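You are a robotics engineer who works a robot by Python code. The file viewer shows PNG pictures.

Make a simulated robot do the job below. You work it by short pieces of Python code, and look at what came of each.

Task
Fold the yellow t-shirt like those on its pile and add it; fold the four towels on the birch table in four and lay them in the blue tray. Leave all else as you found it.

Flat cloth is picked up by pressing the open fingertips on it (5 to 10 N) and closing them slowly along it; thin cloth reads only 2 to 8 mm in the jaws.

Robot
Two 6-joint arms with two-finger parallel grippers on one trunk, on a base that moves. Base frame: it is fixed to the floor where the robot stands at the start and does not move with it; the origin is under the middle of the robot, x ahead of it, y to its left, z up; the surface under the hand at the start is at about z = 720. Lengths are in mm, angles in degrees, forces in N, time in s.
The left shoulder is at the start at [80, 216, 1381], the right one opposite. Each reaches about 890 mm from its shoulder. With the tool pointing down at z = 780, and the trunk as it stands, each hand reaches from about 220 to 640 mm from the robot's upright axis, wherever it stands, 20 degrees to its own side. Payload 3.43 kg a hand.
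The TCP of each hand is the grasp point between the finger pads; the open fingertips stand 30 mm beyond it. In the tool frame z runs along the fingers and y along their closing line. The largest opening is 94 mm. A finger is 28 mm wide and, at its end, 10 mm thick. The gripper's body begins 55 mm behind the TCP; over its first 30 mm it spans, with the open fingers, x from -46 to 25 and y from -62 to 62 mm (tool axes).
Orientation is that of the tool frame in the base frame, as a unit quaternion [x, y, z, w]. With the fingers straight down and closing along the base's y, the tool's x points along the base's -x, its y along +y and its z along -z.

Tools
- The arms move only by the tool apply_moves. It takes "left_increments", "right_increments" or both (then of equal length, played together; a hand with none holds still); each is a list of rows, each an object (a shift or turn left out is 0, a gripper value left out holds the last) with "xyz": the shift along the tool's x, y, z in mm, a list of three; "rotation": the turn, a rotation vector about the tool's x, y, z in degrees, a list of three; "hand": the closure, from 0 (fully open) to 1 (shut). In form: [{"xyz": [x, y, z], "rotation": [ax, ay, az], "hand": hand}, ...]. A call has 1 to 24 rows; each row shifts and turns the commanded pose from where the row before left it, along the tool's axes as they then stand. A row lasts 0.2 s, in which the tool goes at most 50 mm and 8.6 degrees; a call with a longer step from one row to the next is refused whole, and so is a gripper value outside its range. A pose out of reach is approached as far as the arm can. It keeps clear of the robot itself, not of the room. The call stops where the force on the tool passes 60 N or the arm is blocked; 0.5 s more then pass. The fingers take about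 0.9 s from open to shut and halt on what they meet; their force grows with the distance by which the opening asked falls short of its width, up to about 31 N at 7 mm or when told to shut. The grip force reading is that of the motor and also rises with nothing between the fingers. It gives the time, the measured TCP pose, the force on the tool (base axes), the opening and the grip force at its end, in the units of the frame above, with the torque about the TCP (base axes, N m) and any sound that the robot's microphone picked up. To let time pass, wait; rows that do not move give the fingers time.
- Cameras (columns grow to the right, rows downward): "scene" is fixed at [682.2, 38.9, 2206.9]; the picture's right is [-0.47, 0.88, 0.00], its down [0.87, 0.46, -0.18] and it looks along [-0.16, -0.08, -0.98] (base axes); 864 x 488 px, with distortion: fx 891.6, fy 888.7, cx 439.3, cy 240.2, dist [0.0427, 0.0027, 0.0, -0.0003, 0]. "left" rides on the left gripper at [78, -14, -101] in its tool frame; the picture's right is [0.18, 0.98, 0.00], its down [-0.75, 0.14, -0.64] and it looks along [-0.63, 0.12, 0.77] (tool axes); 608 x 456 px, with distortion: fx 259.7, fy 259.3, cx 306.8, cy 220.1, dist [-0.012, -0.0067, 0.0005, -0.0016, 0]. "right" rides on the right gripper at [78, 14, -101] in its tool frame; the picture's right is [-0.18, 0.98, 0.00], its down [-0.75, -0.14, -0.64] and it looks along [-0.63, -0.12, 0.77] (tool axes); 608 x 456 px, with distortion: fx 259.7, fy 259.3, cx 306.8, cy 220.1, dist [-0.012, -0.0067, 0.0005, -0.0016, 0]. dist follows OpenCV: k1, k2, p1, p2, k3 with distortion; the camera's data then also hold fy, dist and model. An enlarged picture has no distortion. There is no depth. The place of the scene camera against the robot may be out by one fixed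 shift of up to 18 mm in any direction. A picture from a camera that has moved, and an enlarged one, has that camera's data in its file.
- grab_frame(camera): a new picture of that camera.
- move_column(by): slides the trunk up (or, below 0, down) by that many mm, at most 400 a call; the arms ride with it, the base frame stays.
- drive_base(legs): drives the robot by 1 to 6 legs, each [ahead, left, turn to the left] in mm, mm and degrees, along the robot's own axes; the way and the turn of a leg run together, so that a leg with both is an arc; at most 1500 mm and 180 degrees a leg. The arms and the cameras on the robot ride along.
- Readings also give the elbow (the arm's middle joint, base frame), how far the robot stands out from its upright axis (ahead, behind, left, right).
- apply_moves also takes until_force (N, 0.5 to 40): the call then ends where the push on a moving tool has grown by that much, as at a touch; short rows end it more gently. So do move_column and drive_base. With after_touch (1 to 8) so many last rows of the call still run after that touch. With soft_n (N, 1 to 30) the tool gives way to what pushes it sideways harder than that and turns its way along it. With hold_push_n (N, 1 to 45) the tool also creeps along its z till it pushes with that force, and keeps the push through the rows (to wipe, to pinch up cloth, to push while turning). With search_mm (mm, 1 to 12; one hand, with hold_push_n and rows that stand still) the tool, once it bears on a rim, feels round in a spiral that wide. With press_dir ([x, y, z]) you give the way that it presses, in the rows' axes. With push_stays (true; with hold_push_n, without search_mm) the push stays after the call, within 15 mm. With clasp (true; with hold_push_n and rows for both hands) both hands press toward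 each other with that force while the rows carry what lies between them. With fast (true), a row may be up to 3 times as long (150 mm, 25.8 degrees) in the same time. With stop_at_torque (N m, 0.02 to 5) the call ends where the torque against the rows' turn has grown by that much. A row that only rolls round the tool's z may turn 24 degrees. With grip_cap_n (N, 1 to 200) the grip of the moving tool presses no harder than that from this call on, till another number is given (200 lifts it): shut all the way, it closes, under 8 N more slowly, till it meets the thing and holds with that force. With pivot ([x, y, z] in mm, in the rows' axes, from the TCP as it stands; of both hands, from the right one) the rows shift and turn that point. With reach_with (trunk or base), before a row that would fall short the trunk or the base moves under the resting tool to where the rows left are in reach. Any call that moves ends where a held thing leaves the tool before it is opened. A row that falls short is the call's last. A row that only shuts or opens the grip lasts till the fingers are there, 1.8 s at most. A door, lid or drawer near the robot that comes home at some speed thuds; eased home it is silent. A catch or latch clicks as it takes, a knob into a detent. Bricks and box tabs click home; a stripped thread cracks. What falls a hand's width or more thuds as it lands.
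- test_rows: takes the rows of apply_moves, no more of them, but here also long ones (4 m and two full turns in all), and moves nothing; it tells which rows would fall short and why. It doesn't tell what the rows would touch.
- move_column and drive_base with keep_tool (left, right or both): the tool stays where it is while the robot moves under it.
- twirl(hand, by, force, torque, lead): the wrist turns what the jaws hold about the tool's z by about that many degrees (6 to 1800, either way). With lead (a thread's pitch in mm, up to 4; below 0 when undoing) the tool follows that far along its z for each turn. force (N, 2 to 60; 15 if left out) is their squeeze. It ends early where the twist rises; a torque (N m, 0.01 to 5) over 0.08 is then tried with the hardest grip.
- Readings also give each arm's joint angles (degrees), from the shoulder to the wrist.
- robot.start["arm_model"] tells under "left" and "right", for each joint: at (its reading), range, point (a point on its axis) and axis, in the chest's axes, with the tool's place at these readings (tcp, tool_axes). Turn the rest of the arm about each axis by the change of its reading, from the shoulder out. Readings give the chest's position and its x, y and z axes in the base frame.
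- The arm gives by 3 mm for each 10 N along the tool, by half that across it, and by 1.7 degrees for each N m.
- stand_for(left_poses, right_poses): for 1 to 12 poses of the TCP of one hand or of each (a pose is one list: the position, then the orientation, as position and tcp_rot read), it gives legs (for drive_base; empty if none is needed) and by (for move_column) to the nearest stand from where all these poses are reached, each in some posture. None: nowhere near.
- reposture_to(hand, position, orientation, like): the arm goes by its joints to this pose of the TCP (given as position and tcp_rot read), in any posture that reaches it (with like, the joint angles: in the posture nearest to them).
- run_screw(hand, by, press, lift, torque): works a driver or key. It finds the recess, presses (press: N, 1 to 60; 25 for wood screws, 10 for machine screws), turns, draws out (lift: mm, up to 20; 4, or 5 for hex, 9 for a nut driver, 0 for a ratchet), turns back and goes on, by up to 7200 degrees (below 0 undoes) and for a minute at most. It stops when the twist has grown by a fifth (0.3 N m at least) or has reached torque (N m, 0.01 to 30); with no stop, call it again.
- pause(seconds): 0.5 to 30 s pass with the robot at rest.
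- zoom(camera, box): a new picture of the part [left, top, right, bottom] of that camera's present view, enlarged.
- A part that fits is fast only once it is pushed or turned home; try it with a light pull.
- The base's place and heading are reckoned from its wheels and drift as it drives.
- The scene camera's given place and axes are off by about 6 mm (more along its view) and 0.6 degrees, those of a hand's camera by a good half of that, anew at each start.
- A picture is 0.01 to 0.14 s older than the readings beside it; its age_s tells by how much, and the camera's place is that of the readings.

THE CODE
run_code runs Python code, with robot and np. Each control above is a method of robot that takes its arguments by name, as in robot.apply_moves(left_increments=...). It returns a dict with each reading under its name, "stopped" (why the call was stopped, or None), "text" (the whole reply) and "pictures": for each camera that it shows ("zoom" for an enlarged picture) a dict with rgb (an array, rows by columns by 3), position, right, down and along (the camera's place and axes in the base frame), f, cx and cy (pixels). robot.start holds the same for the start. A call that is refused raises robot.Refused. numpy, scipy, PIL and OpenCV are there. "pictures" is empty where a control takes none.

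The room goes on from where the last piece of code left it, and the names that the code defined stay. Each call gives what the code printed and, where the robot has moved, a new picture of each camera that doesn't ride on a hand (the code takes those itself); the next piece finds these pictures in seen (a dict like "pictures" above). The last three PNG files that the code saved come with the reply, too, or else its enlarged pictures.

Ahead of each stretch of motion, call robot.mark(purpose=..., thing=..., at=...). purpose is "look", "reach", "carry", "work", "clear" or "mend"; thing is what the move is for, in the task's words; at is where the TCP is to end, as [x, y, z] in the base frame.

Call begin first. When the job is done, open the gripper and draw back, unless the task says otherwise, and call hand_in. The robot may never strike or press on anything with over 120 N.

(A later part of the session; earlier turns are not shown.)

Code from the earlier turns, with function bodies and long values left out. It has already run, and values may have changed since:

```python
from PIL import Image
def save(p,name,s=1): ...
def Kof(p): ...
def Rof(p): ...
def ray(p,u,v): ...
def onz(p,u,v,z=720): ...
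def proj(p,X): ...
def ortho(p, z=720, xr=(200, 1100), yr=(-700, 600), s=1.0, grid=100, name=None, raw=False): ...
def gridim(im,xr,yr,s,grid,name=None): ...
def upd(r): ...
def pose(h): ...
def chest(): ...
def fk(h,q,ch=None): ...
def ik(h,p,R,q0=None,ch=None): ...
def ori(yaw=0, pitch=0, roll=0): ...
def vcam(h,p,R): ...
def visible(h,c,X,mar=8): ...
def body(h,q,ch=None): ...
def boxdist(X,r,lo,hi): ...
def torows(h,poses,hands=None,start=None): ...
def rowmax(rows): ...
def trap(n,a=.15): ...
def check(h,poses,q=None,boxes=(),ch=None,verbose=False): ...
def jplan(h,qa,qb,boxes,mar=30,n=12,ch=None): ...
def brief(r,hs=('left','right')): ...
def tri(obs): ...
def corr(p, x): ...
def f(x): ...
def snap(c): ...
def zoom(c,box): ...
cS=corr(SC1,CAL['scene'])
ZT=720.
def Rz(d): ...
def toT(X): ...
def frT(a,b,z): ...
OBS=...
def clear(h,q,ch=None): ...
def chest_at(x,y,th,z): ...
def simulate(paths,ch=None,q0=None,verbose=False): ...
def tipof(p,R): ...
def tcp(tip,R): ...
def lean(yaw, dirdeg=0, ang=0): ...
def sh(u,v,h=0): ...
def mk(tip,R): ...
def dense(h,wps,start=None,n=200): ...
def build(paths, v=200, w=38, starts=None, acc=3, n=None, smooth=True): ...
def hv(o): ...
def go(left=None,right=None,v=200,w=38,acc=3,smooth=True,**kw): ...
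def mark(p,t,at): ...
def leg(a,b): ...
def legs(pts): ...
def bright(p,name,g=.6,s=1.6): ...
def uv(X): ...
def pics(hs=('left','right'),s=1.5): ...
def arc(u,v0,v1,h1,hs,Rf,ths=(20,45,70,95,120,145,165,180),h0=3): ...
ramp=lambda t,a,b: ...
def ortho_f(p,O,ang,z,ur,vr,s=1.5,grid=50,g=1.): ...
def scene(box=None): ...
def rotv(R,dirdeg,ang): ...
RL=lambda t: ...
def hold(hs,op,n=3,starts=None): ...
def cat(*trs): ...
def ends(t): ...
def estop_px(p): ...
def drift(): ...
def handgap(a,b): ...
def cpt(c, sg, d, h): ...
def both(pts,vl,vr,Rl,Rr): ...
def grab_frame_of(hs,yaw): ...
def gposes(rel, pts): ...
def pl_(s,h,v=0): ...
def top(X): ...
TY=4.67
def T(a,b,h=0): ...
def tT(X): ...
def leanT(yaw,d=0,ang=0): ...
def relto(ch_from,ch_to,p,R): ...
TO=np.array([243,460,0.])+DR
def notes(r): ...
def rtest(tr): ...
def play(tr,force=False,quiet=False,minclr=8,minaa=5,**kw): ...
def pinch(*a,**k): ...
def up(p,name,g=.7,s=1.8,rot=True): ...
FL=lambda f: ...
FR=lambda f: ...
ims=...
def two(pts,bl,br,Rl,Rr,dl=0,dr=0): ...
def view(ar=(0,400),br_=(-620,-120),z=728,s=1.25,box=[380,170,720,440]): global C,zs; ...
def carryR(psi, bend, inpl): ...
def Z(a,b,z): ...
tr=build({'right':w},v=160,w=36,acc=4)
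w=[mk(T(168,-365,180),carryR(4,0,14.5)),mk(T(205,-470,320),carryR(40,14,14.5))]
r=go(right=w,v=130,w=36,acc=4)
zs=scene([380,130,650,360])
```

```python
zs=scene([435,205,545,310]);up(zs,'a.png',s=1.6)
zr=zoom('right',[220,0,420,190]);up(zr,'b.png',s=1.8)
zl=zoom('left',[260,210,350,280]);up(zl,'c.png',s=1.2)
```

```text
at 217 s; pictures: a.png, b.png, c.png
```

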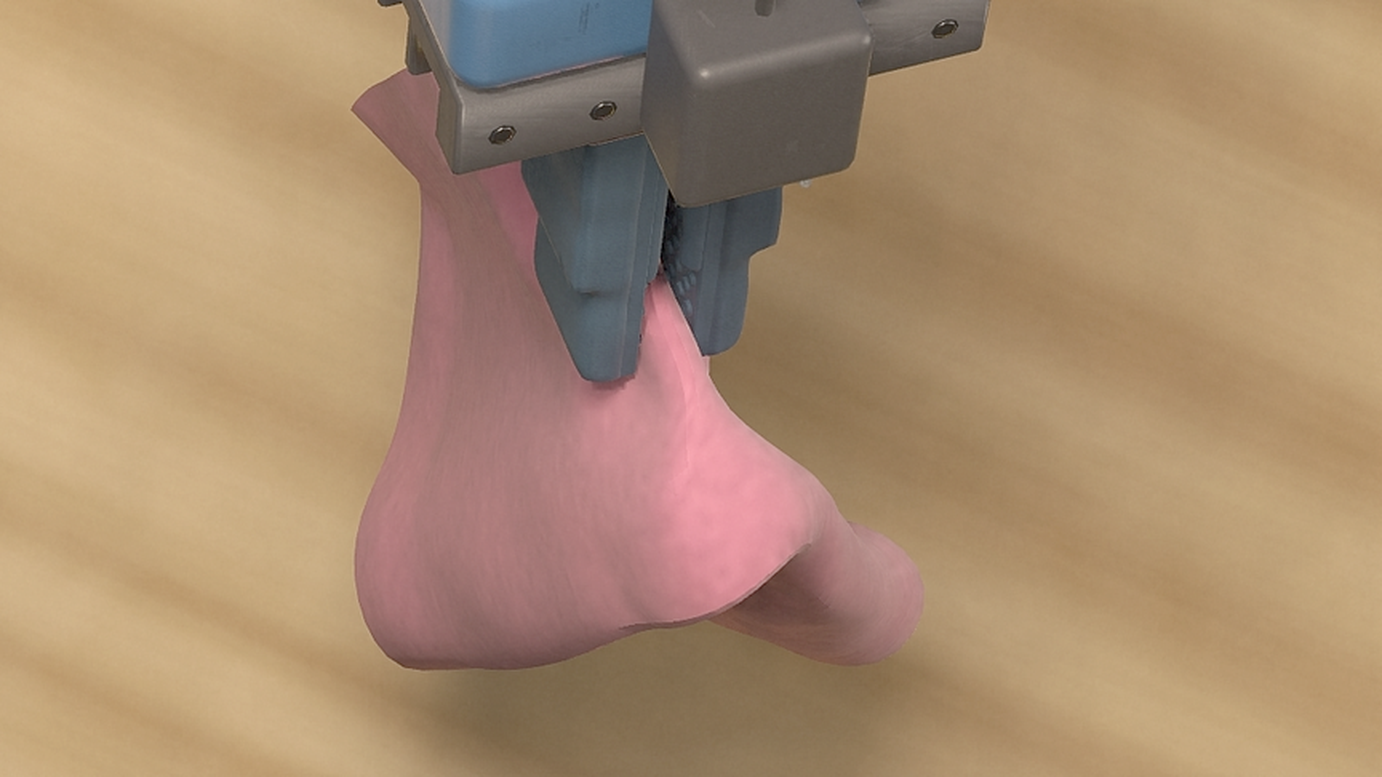

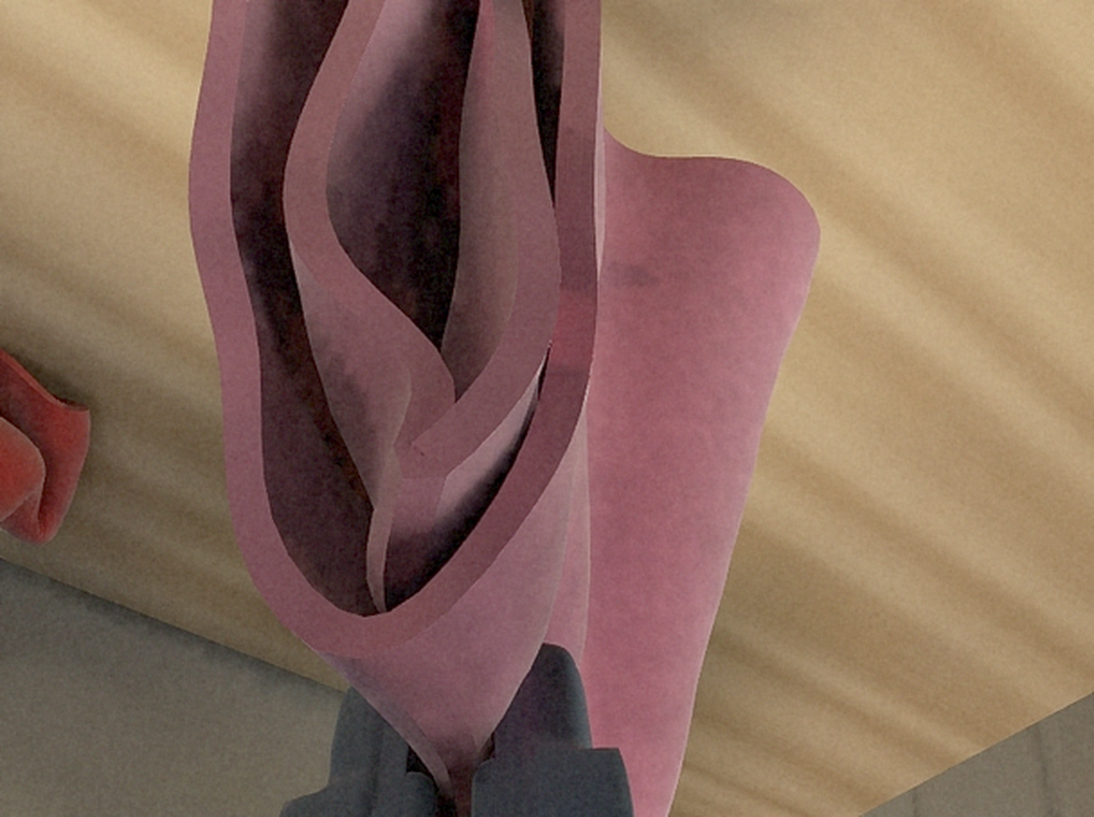

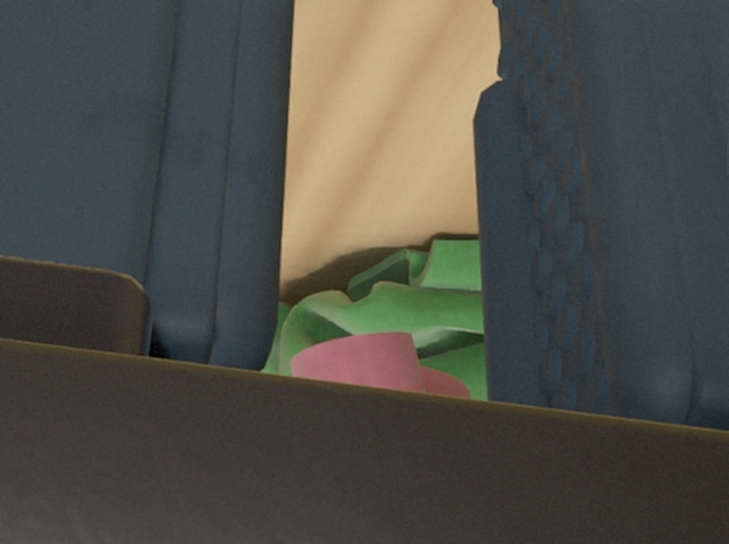

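```python
w=[mk(T(255,-550,520),carryR(88,45,14.5)),mk(T(280,-560,645),carryR(88,59,14.5)),mk(T(370,-575,675),carryR(80,48,14.5)),mk(T(480,-595,675),carryR(35,20,14.5)),mk(T(552,-600,660),carryR(0,0,19))]
r=go(right=w,v=160,w=36,acc=4);brief(r,['right'])
C=pics(['right']);zs=scene([60,220,400,488]);up(zs,'b.png',s=1.5)
Image.fromarray(ortho_f(cS,TO,TY,1187,(320,680),(-830,-500),2.5,grid=20,g=.8)).save('c.png')
```

```text
{'right': (0.0, 9.5, (69, 'wall', 30))} arms 227 rows 31
t 224.4 stopped None
  right [ 832.7  -93.9 1406.9] F [-1.4, 0.3, -0.6] open 7.8 g 28.9 q [-13.9  82.6   0.   32.8  -4.2 -97.2  12.7]
  chest [38.2, -101.9, 1509.0]
at 225 s; pictures: scene, a.png, b.png, c.png
```

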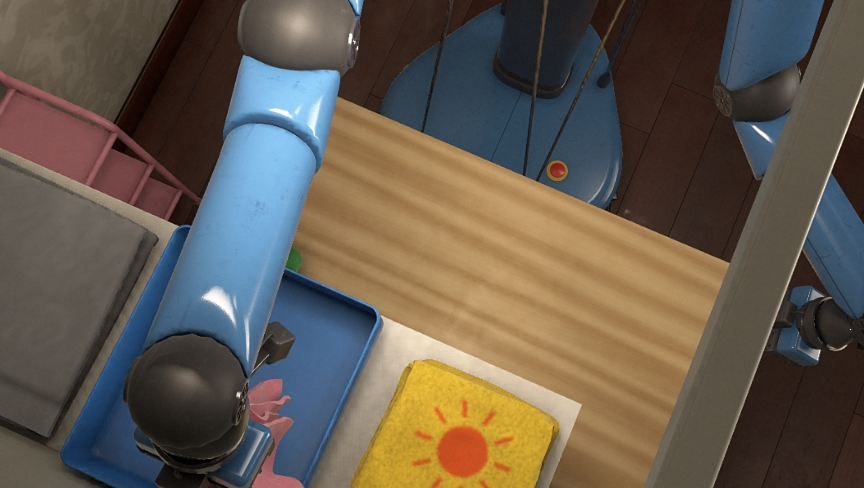

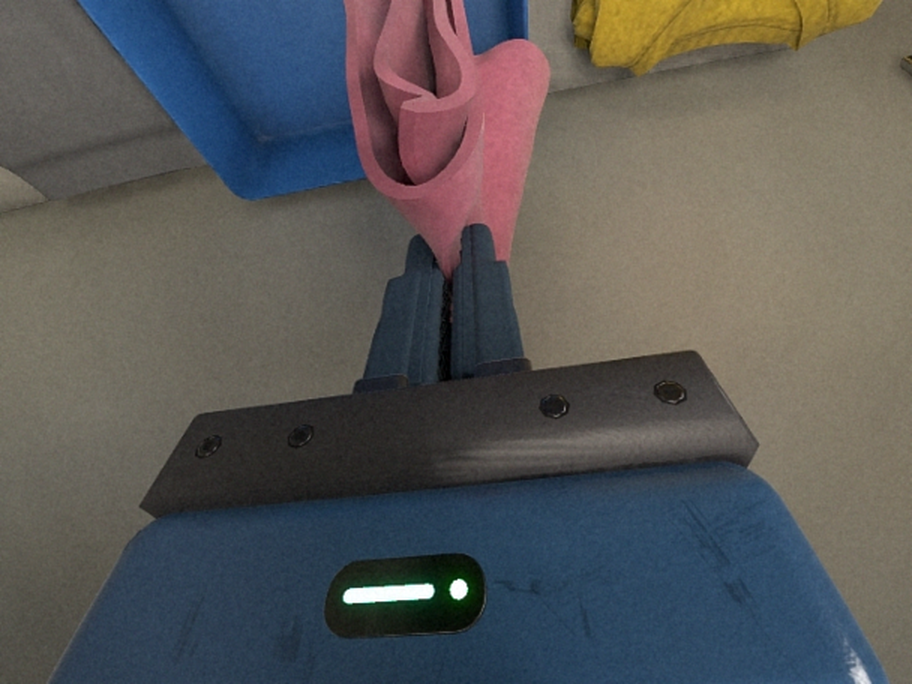

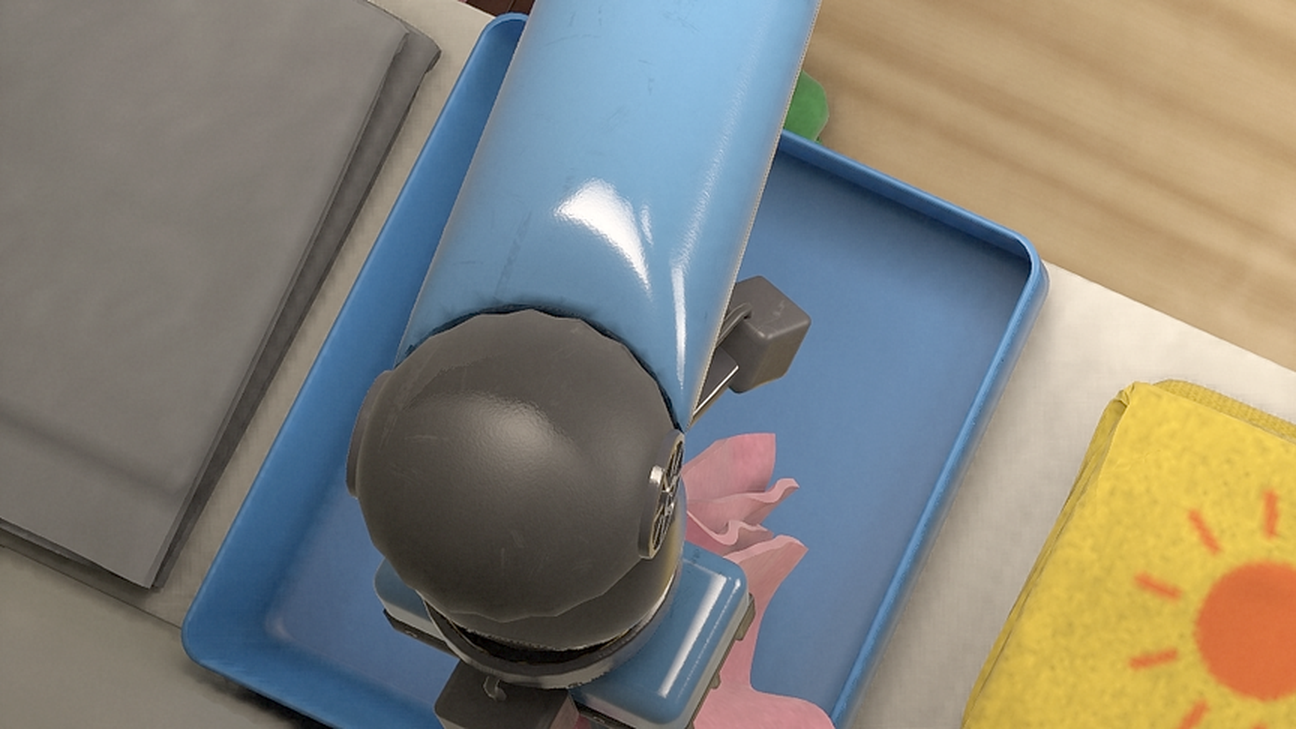

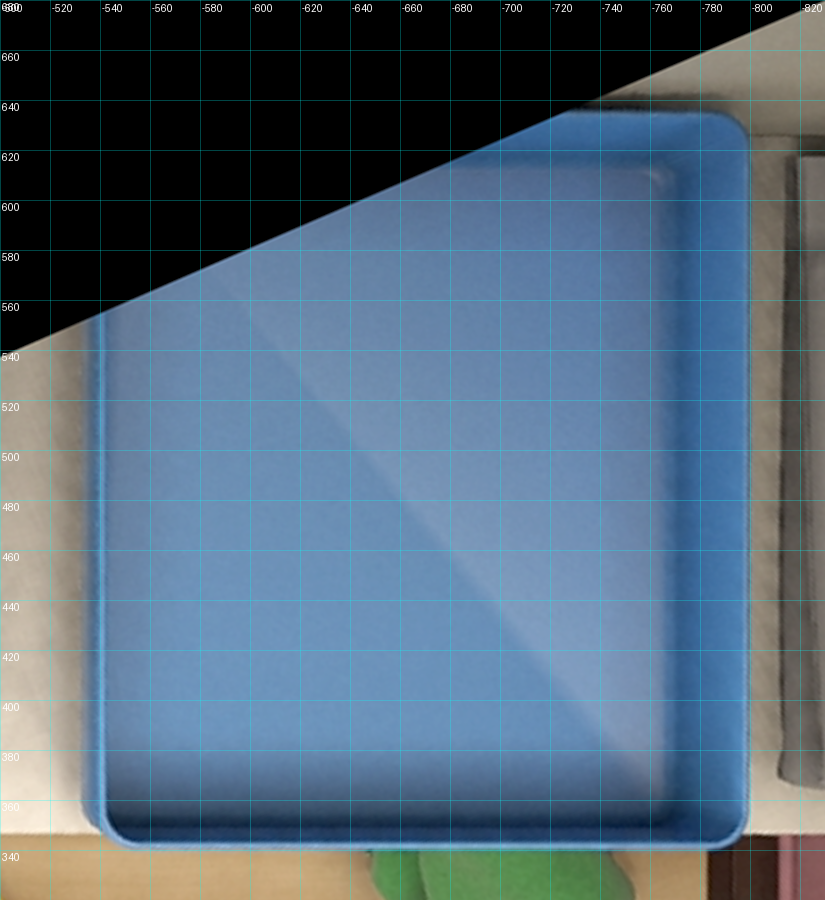

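```python
OBS.pop('tray',None)
OBS.update({'trayF':((340,-800,1101),(344,-538,1187)),'trayB':((632,-800,1101),(637,-538,1187)),'trayL':((340,-543,1101),(637,-538,1187)),'trayR':((340,-800,1101),(637,-795,1187))})
OBS['pile']=((368,-492,1101),(618,-295,1165))
Rt=carryR(0,0,19)
w=[mk(Z(550,-612,1335),Rt),mk(Z(550,-588,1298),Rt),mk(Z(550,-596,1272),Rt),mk(Z(550,-635,1242),Rt),mk(Z(550,-690,1198),Rt),mk(Z(550,-732,1158),Rt),mk(Z(550,-745,1138),Rt)]
tr=build({'right':w},v=90,acc=3);print(simulate(tr),rtest(tr))
r=play(tr);brief(r,['right'])
C=pics(['right']);zs=scene([60,220,400,488]);up(zs,'b.png',s=1.5)
```

```text
({'right': {'err': np.float64(0.0), 'dq': np.float64(3.0), 'clr': (16, 'trayR', 19)}}, 309, {'left': array([  49.5,   13. ,    0. ,   79.9,   22.5, -104.6, -135.9]), 'right': array([ -1.4,  57.2,   0. ,  42.4,  -0.4, -80.6,   1.3])}) every row is in reach
{'right': (0.0, 3.0, (16, 'trayR', 19))} arms 309 rows 20
t 229.8 stopped None
  right [ 842.6 -239.  1166.8] F [-1.5, 0.4, 1.9] open 7.8 g 29.2 q [ -1.4  57.1   0.   42.6  -0.4 -80.4   1.2]
  chest [38.1, -101.8, 1509.0]
at 230 s; pictures: scene, a.png, b.png
```

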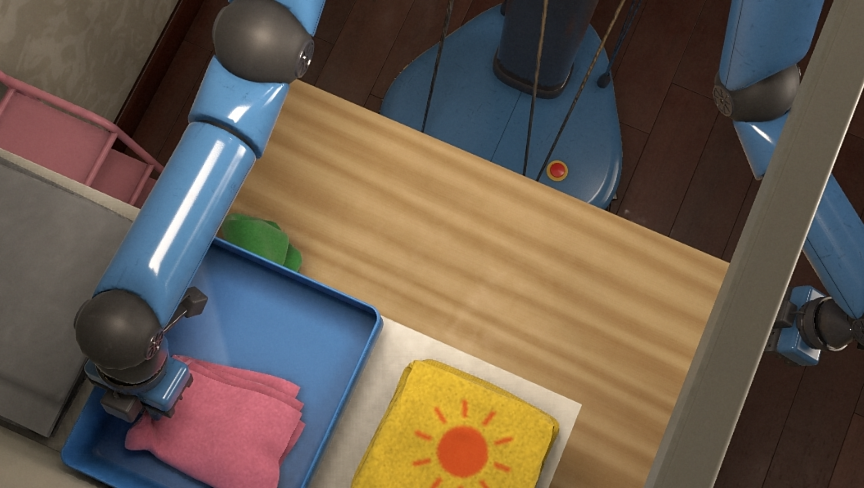

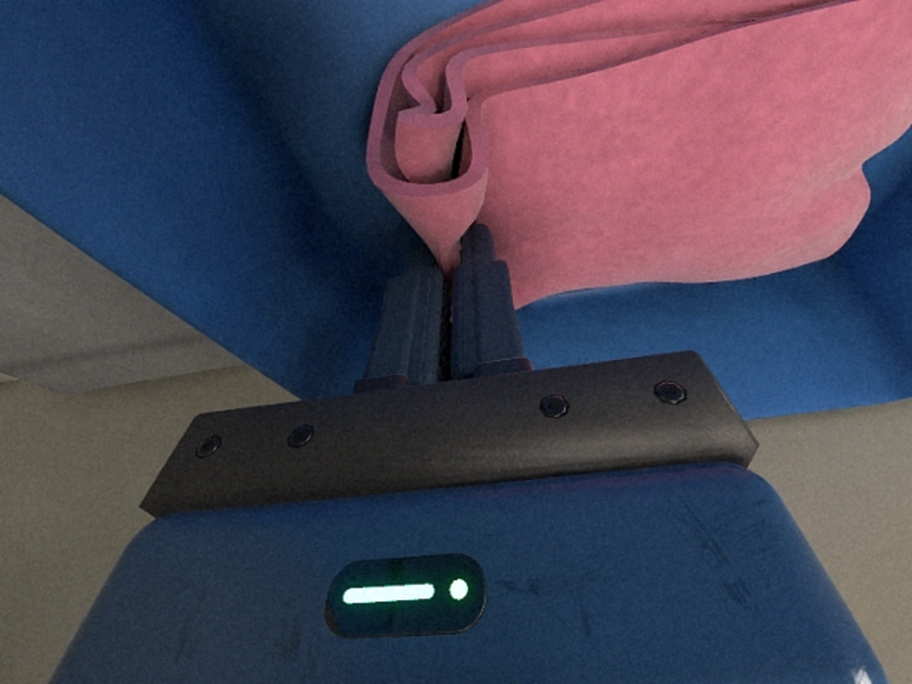

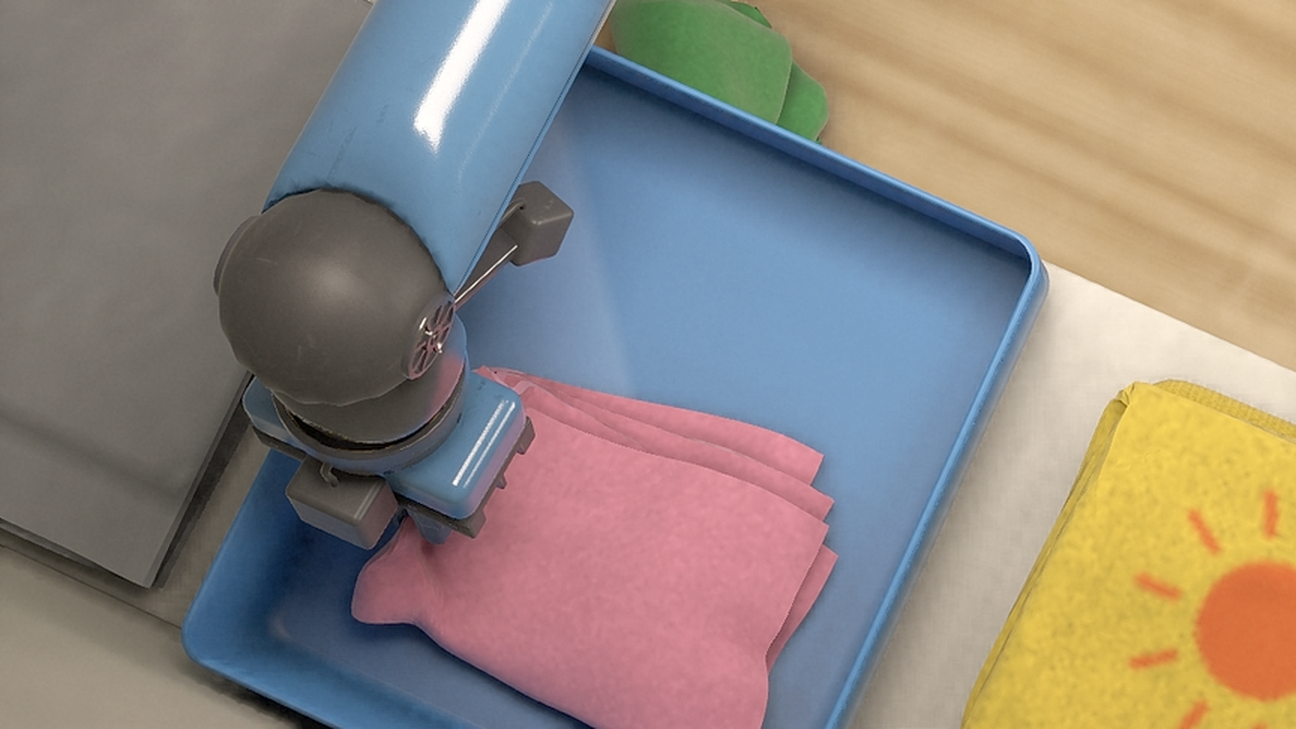

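```python
Image.fromarray(ortho_f(zs,TO,TY,1115,(400,660),(-820,-520),4,grid=20,g=.8)).save('c.png')
for n,(u,v) in dict(c1=(822,455),c2=(833,501),c3=(828,526),c4=(837,555)).items(): print(n,toT(onz(zs,u/1.5,v/1.5,1112))[0])
```

```text
c1 [ 460.1 -600.2 1112. ]
c2 [ 476.4 -587.1 1112. ]
c3 [ 487.1 -584.5 1112. ]
c4 [ 496.8 -575.4 1112. ]
at 230 s; pictures: c.png
```

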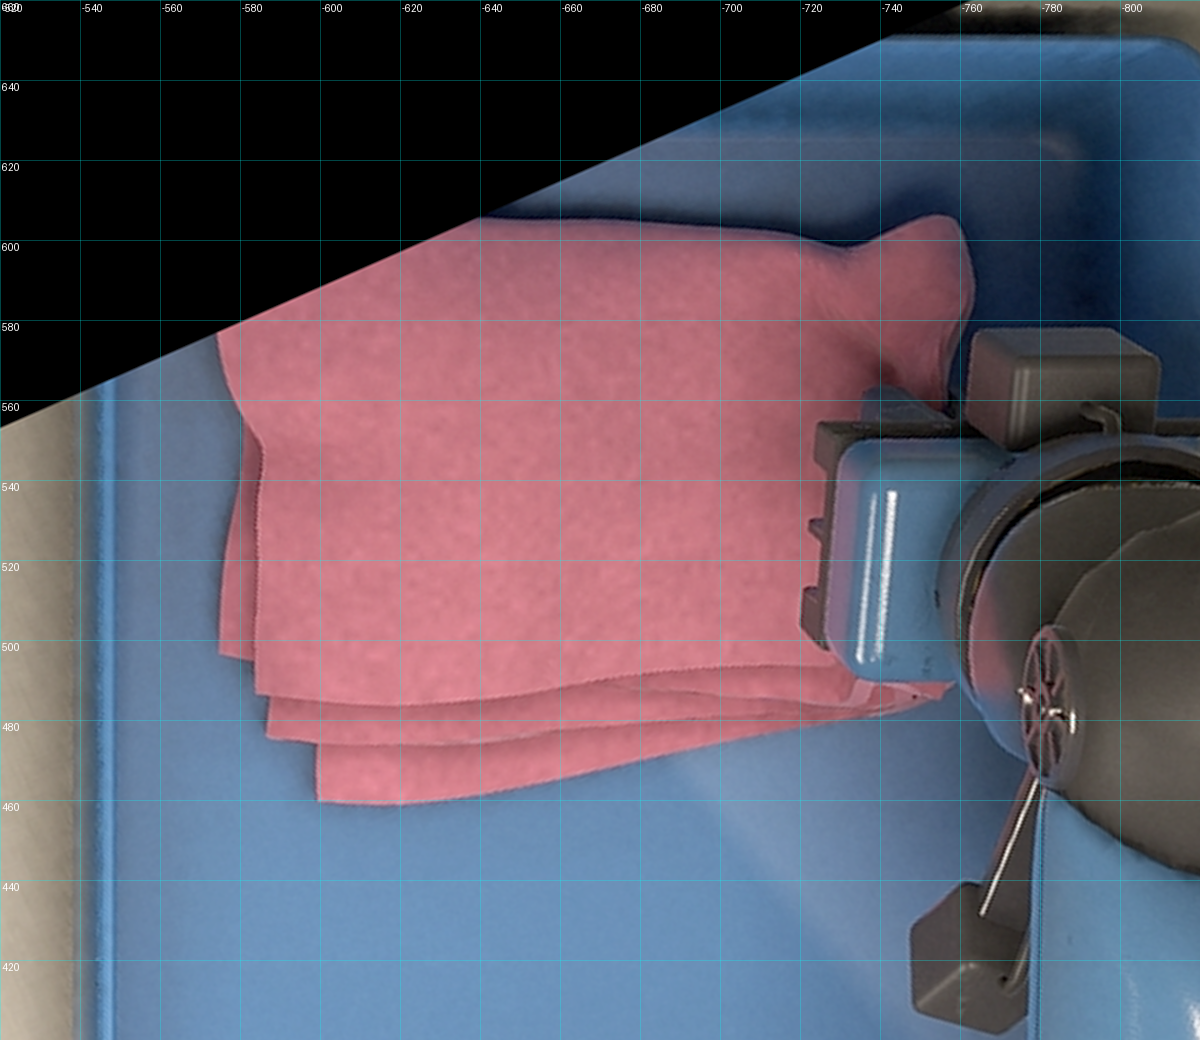

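```python
mark('clear','pink towel',Z(520,-740,1260))
t1={'right':[mk(Z(550,b,z),Rt)+(o,) for b,z,o in((-748,1135,None),(-750,1133,16),(-753,1133,24),(-756,1133,24),(-757,1133,24))]}
t2=build({'right':[mk(Z(550,-764,1145),Rt),mk(Z(548,-768,1175),Rt),mk(Z(535,-760,1225),carryR(0,0,20))]},v=80,starts=ends(t1),acc=2)
r=play(cat(t1,t2),minclr=2);brief(r,['right'])
C=pics(['right']);zs=scene([60,220,400,488]);up(zs,'b.png',s=1.5)
ims=[ortho_f(p,TO,TY,1118,(400,660),(-820,-520),3,grid=20,g=.8) for p in(zs,C['right'])]
Image.fromarray(np.hstack(ims)).save('c.png')
```

```text
{'right': (0.0, 3.2, (-6, 'trayR', 8))} arms 321 rows 13
Traceback (most recent call last):
  File "code79", line 5, in <module>
    r=play(cat(t1,t2),minclr=2);brief(r,['right'])
  File "code56", line 11, in play
    if not force and (any(r['err']>4 or r['clr'][0]<minclr or r['dq']>22 for r in rep.values()) or aa<minaa or 'every row' not in txt): raise Exception('path check failed: '+txt)
                                                                                                                                        ^^^^^^^^^^^^^^^^^^^^^^^^^^^^^^^^^^^^^^^^^^
Exception: path check failed: every row is in reach
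at 230 s; pictures: scene
```

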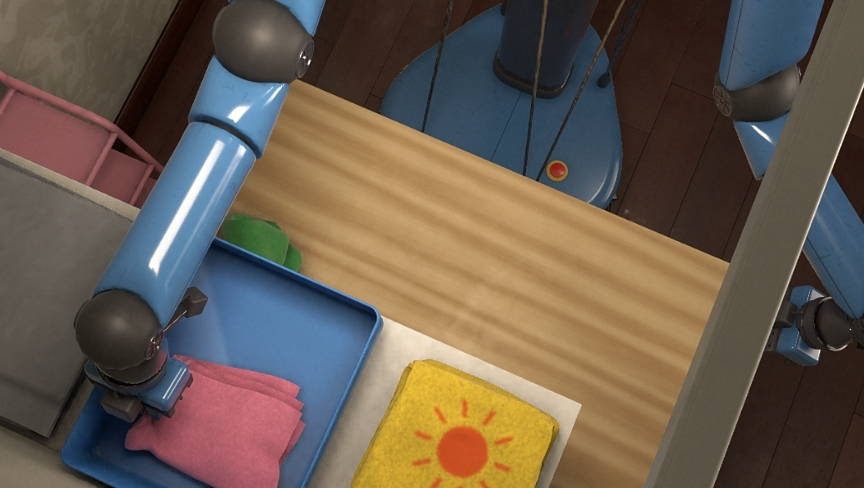

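```python
t1={'right':[mk(Z(550,b,z),Rt)+(o,) for b,z,o in((-747,1135,None),(-748,1133,16),(-750,1133,22),(-752,1133,22),(-753,1133,22))]}
t2=build({'right':[mk(Z(550,-756,1145),Rt),mk(Z(548,-757,1175),Rt),mk(Z(535,-755,1230),carryR(0,0,20))]},v=80,starts=ends(t1),acc=2)
r=play(cat(t1,t2),minclr=2);brief(r,['right'])
C=pics(['right']);zs=scene([60,220,400,488]);up(zs,'b.png',s=1.5)
ims=[ortho_f(p,TO,TY,1118,(400,660),(-820,-520),3,grid=20,g=.8) for p in(zs,C['right'])]
Image.fromarray(np.hstack(ims)).save('c.png')
```

```text
{'right': (0.0, 3.1, (5, 'trayR', 7))} arms 321 rows 13
t 232.7 stopped None
  right [ 826.9 -249.2 1258.7] F [-0.6, 0.4, 0.6] open 21.8 g 0.1 q [ -0.6  56.9   0.   59.7  -0.3 -96.5   0.2]
  chest [38.0, -101.7, 1509.0]
at 233 s; pictures: scene, a.png, b.png, c.png
```

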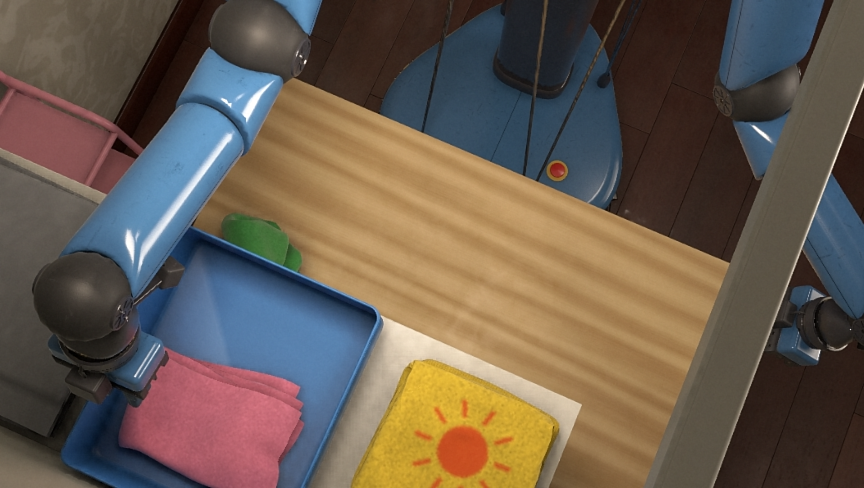

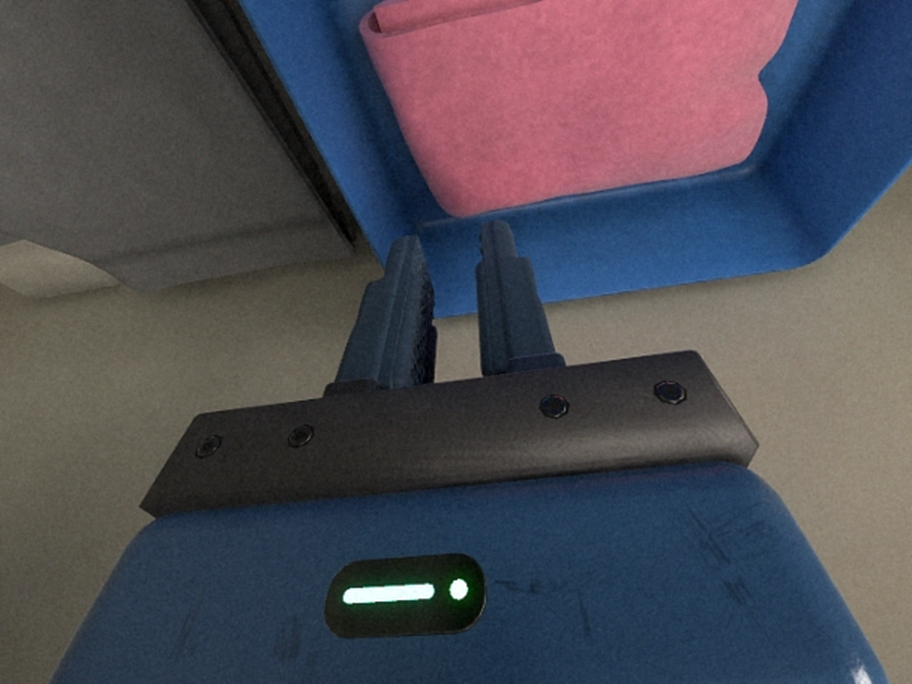

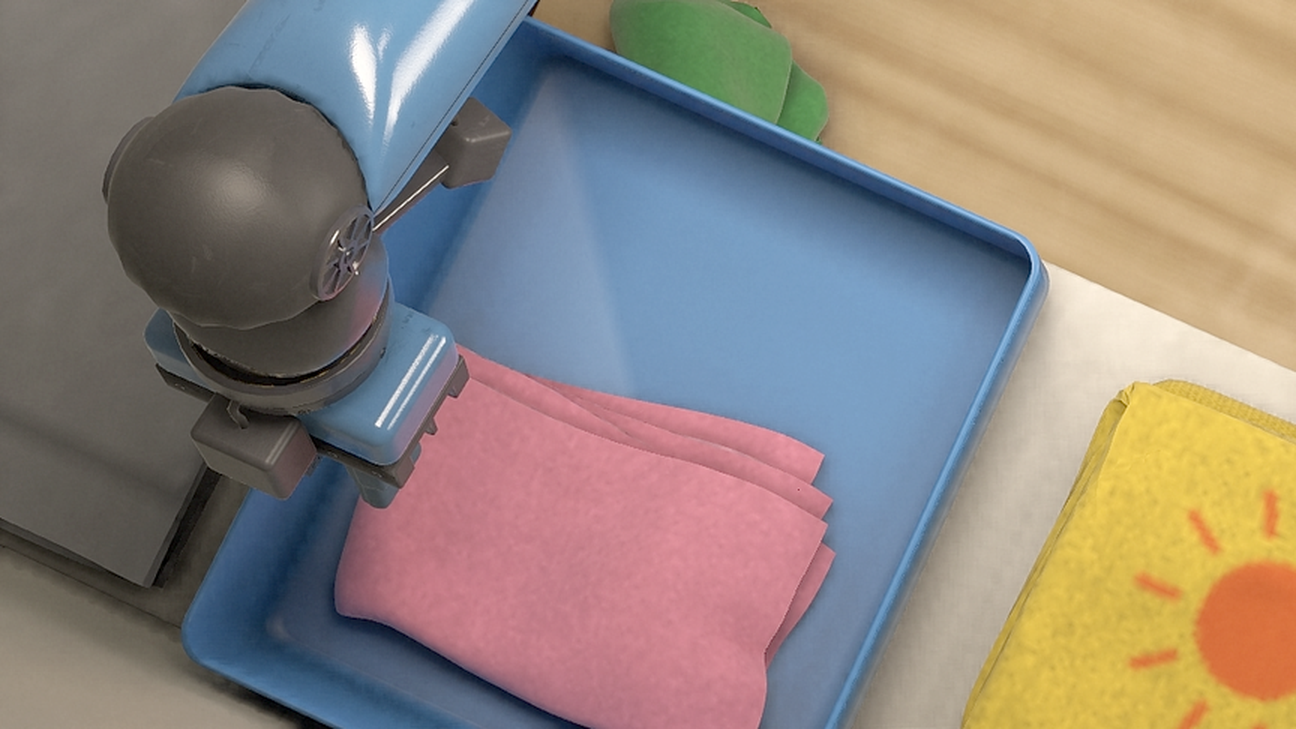

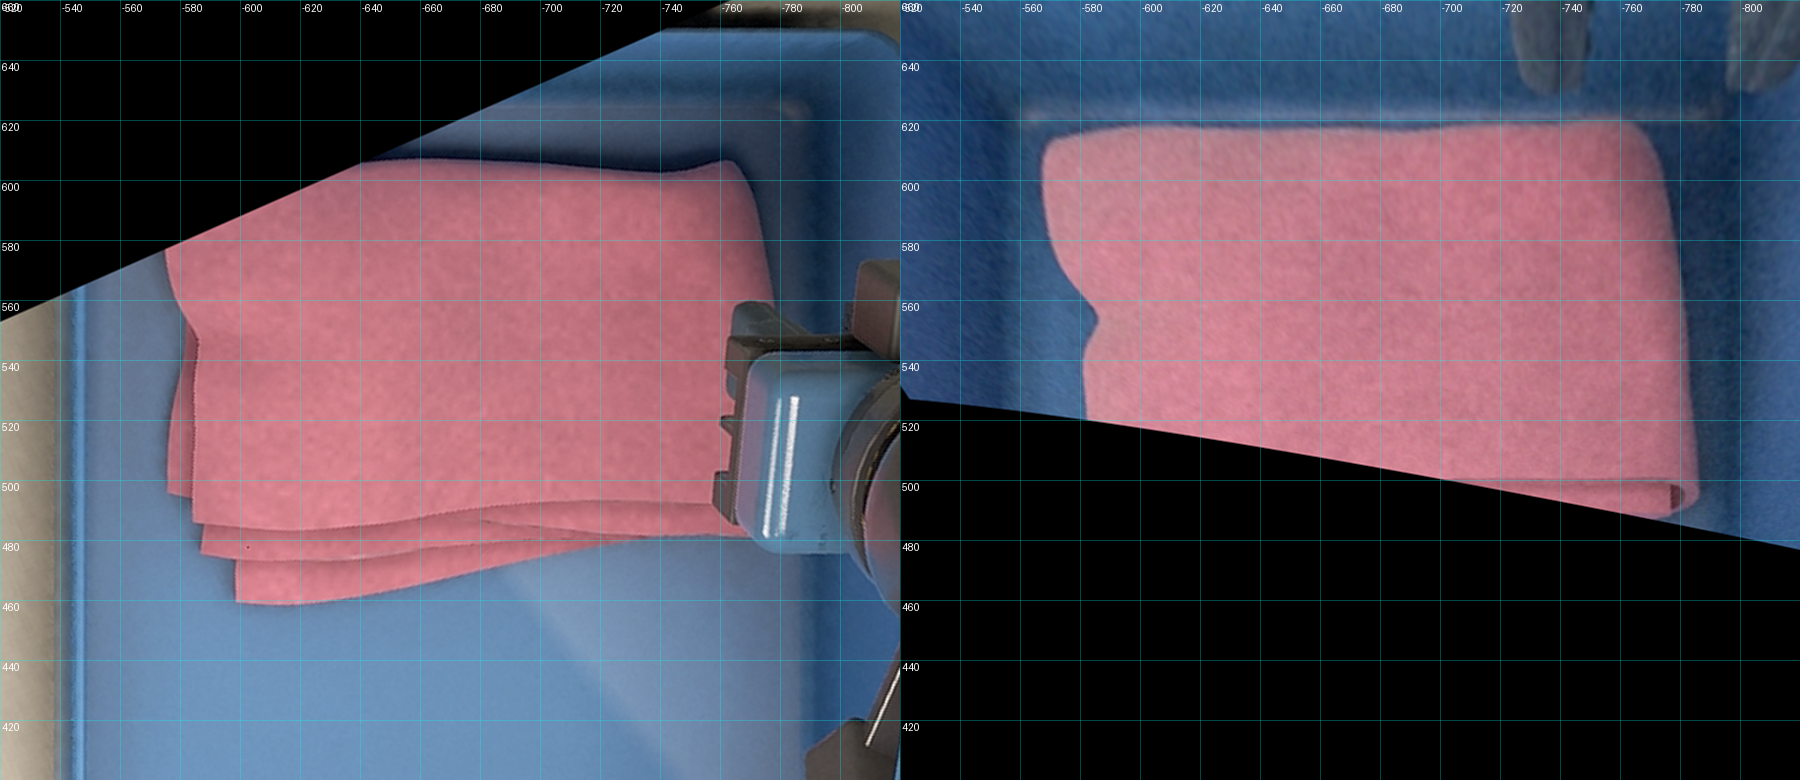

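```python
mark('reach','green towel',T(250,-760,60))
w=[mk(Z(440,-750,1255),leanT(0,0,28))+(40,),mk(Z(300,-748,1250),leanT(0,0,45))+(40,),mk(Z(262,-750,1100),leanT(0,0,28))+(40,),mk(T(235,-755,190),leanT(0,0,3))+(40,)]
r=go(right=w,v=220,w=38);brief(r,['right'])
G1=snap('right');save(G1,'a.png',1.5)
u,v=proj(G1,T(330,-790,20))[0];Gz=zoom('right',[u-105,max(0,v-80),u+105,max(0,v-80)+160]);up(Gz,'b.png')
zs=scene([205,195,320,285]);up(zs,'c.png',s=1.5)
```

```text
{'right': (0.0, 13.0, (37, 'trayR', 0))} arms 321 rows 18
t 236.8 stopped None
  right [ 536.9 -273.   939.6] F [-0.6, 1.4, 1.3] open 39.8 g 0.1 q [ -1.    5.7   0.   89.6  -0.3 -92.1   1. ]
  chest [38.0, -101.8, 1509.0]
at 237 s; pictures: scene, a.png, b.png, c.png
```

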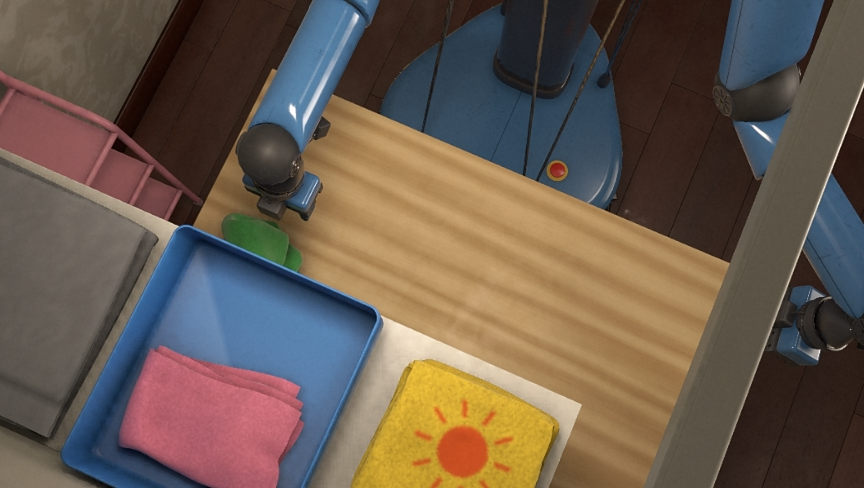

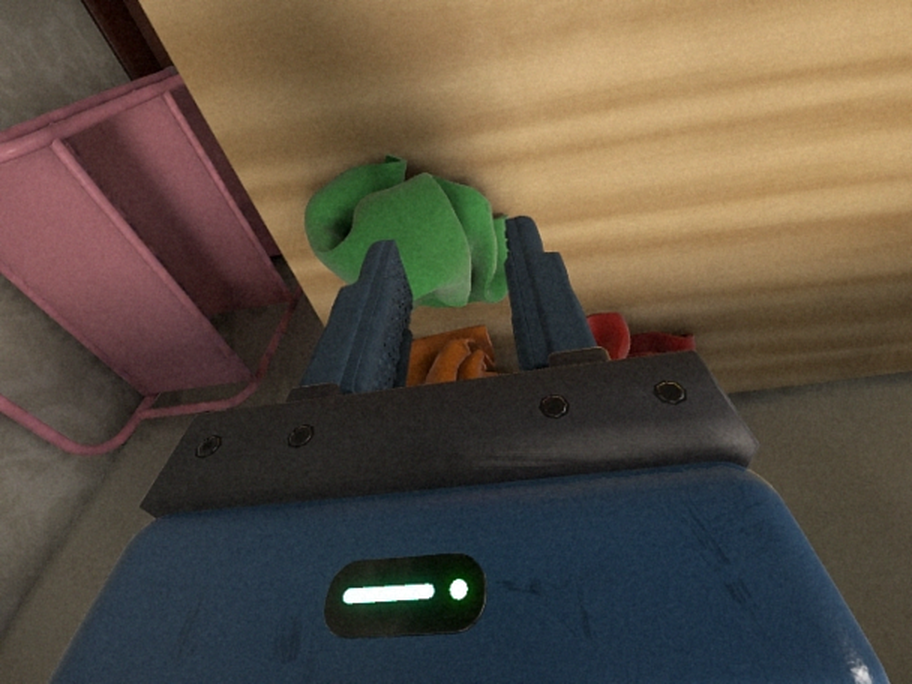

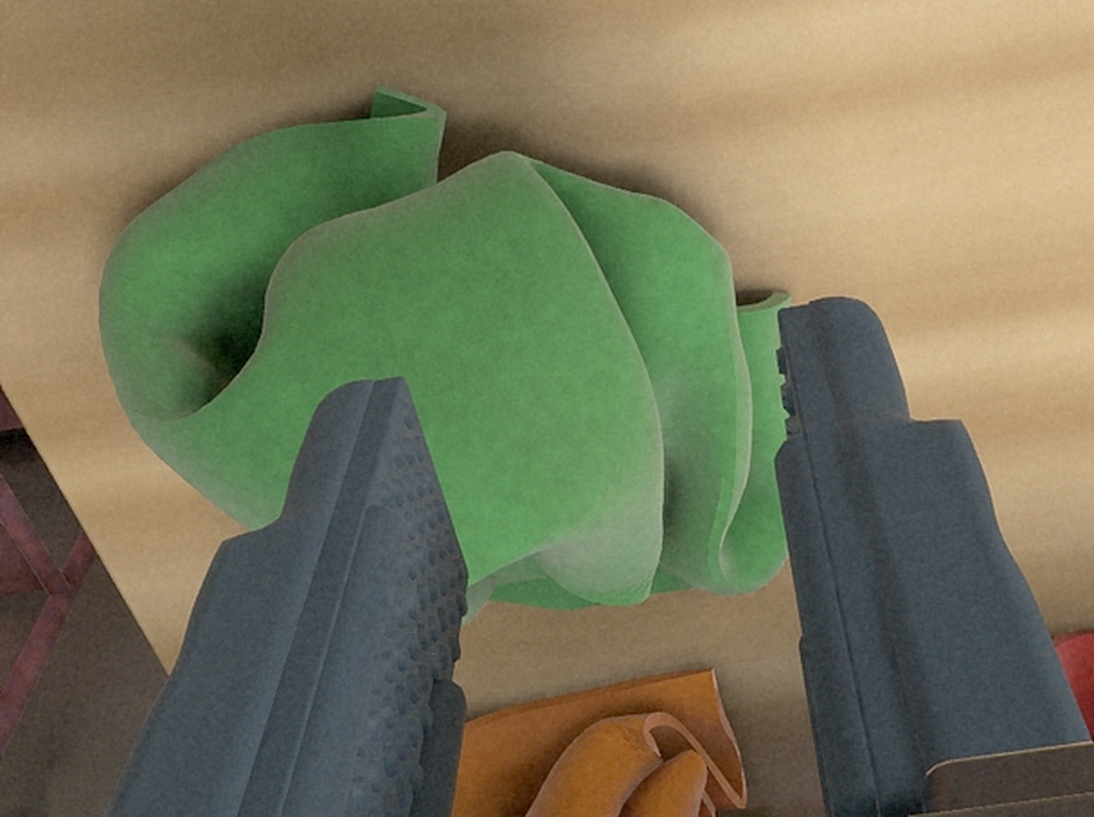

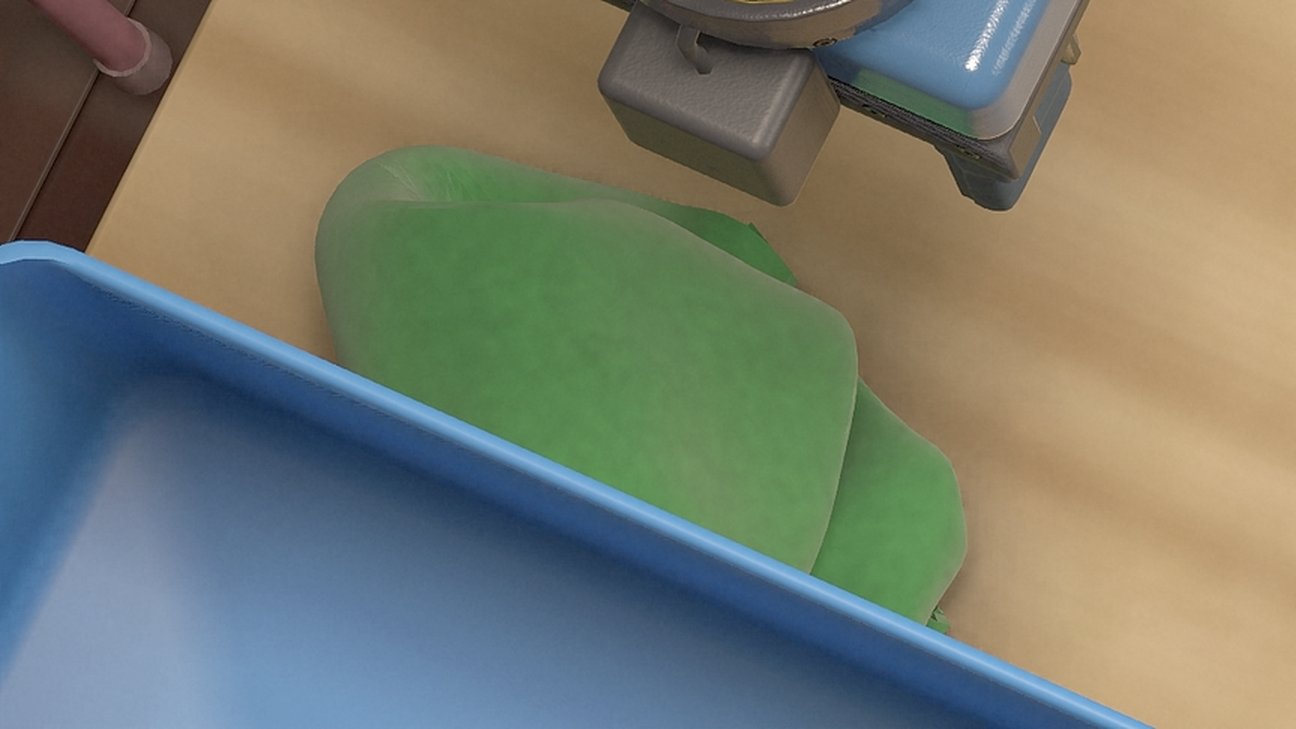

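```python
import inspect
G1=snap('right'); up(G1,'a.png',s=1.8)
sc=scene(); up(sc,'b.png',s=1.5,g=1)
im=ortho_f(G1,TO,TY,ZT+8,(180,640),(-935,-480),s=2,grid=50,g=.7); Image.fromarray(im).save('c.png')
print(tT(tipof(*pose('right'))),tT(G1['position']))
```

```text
[ 235.4 -754.7  189.6] [ 152.1 -737.5  318.8]
at 237 s; pictures: a.png, b.png, c.png
```

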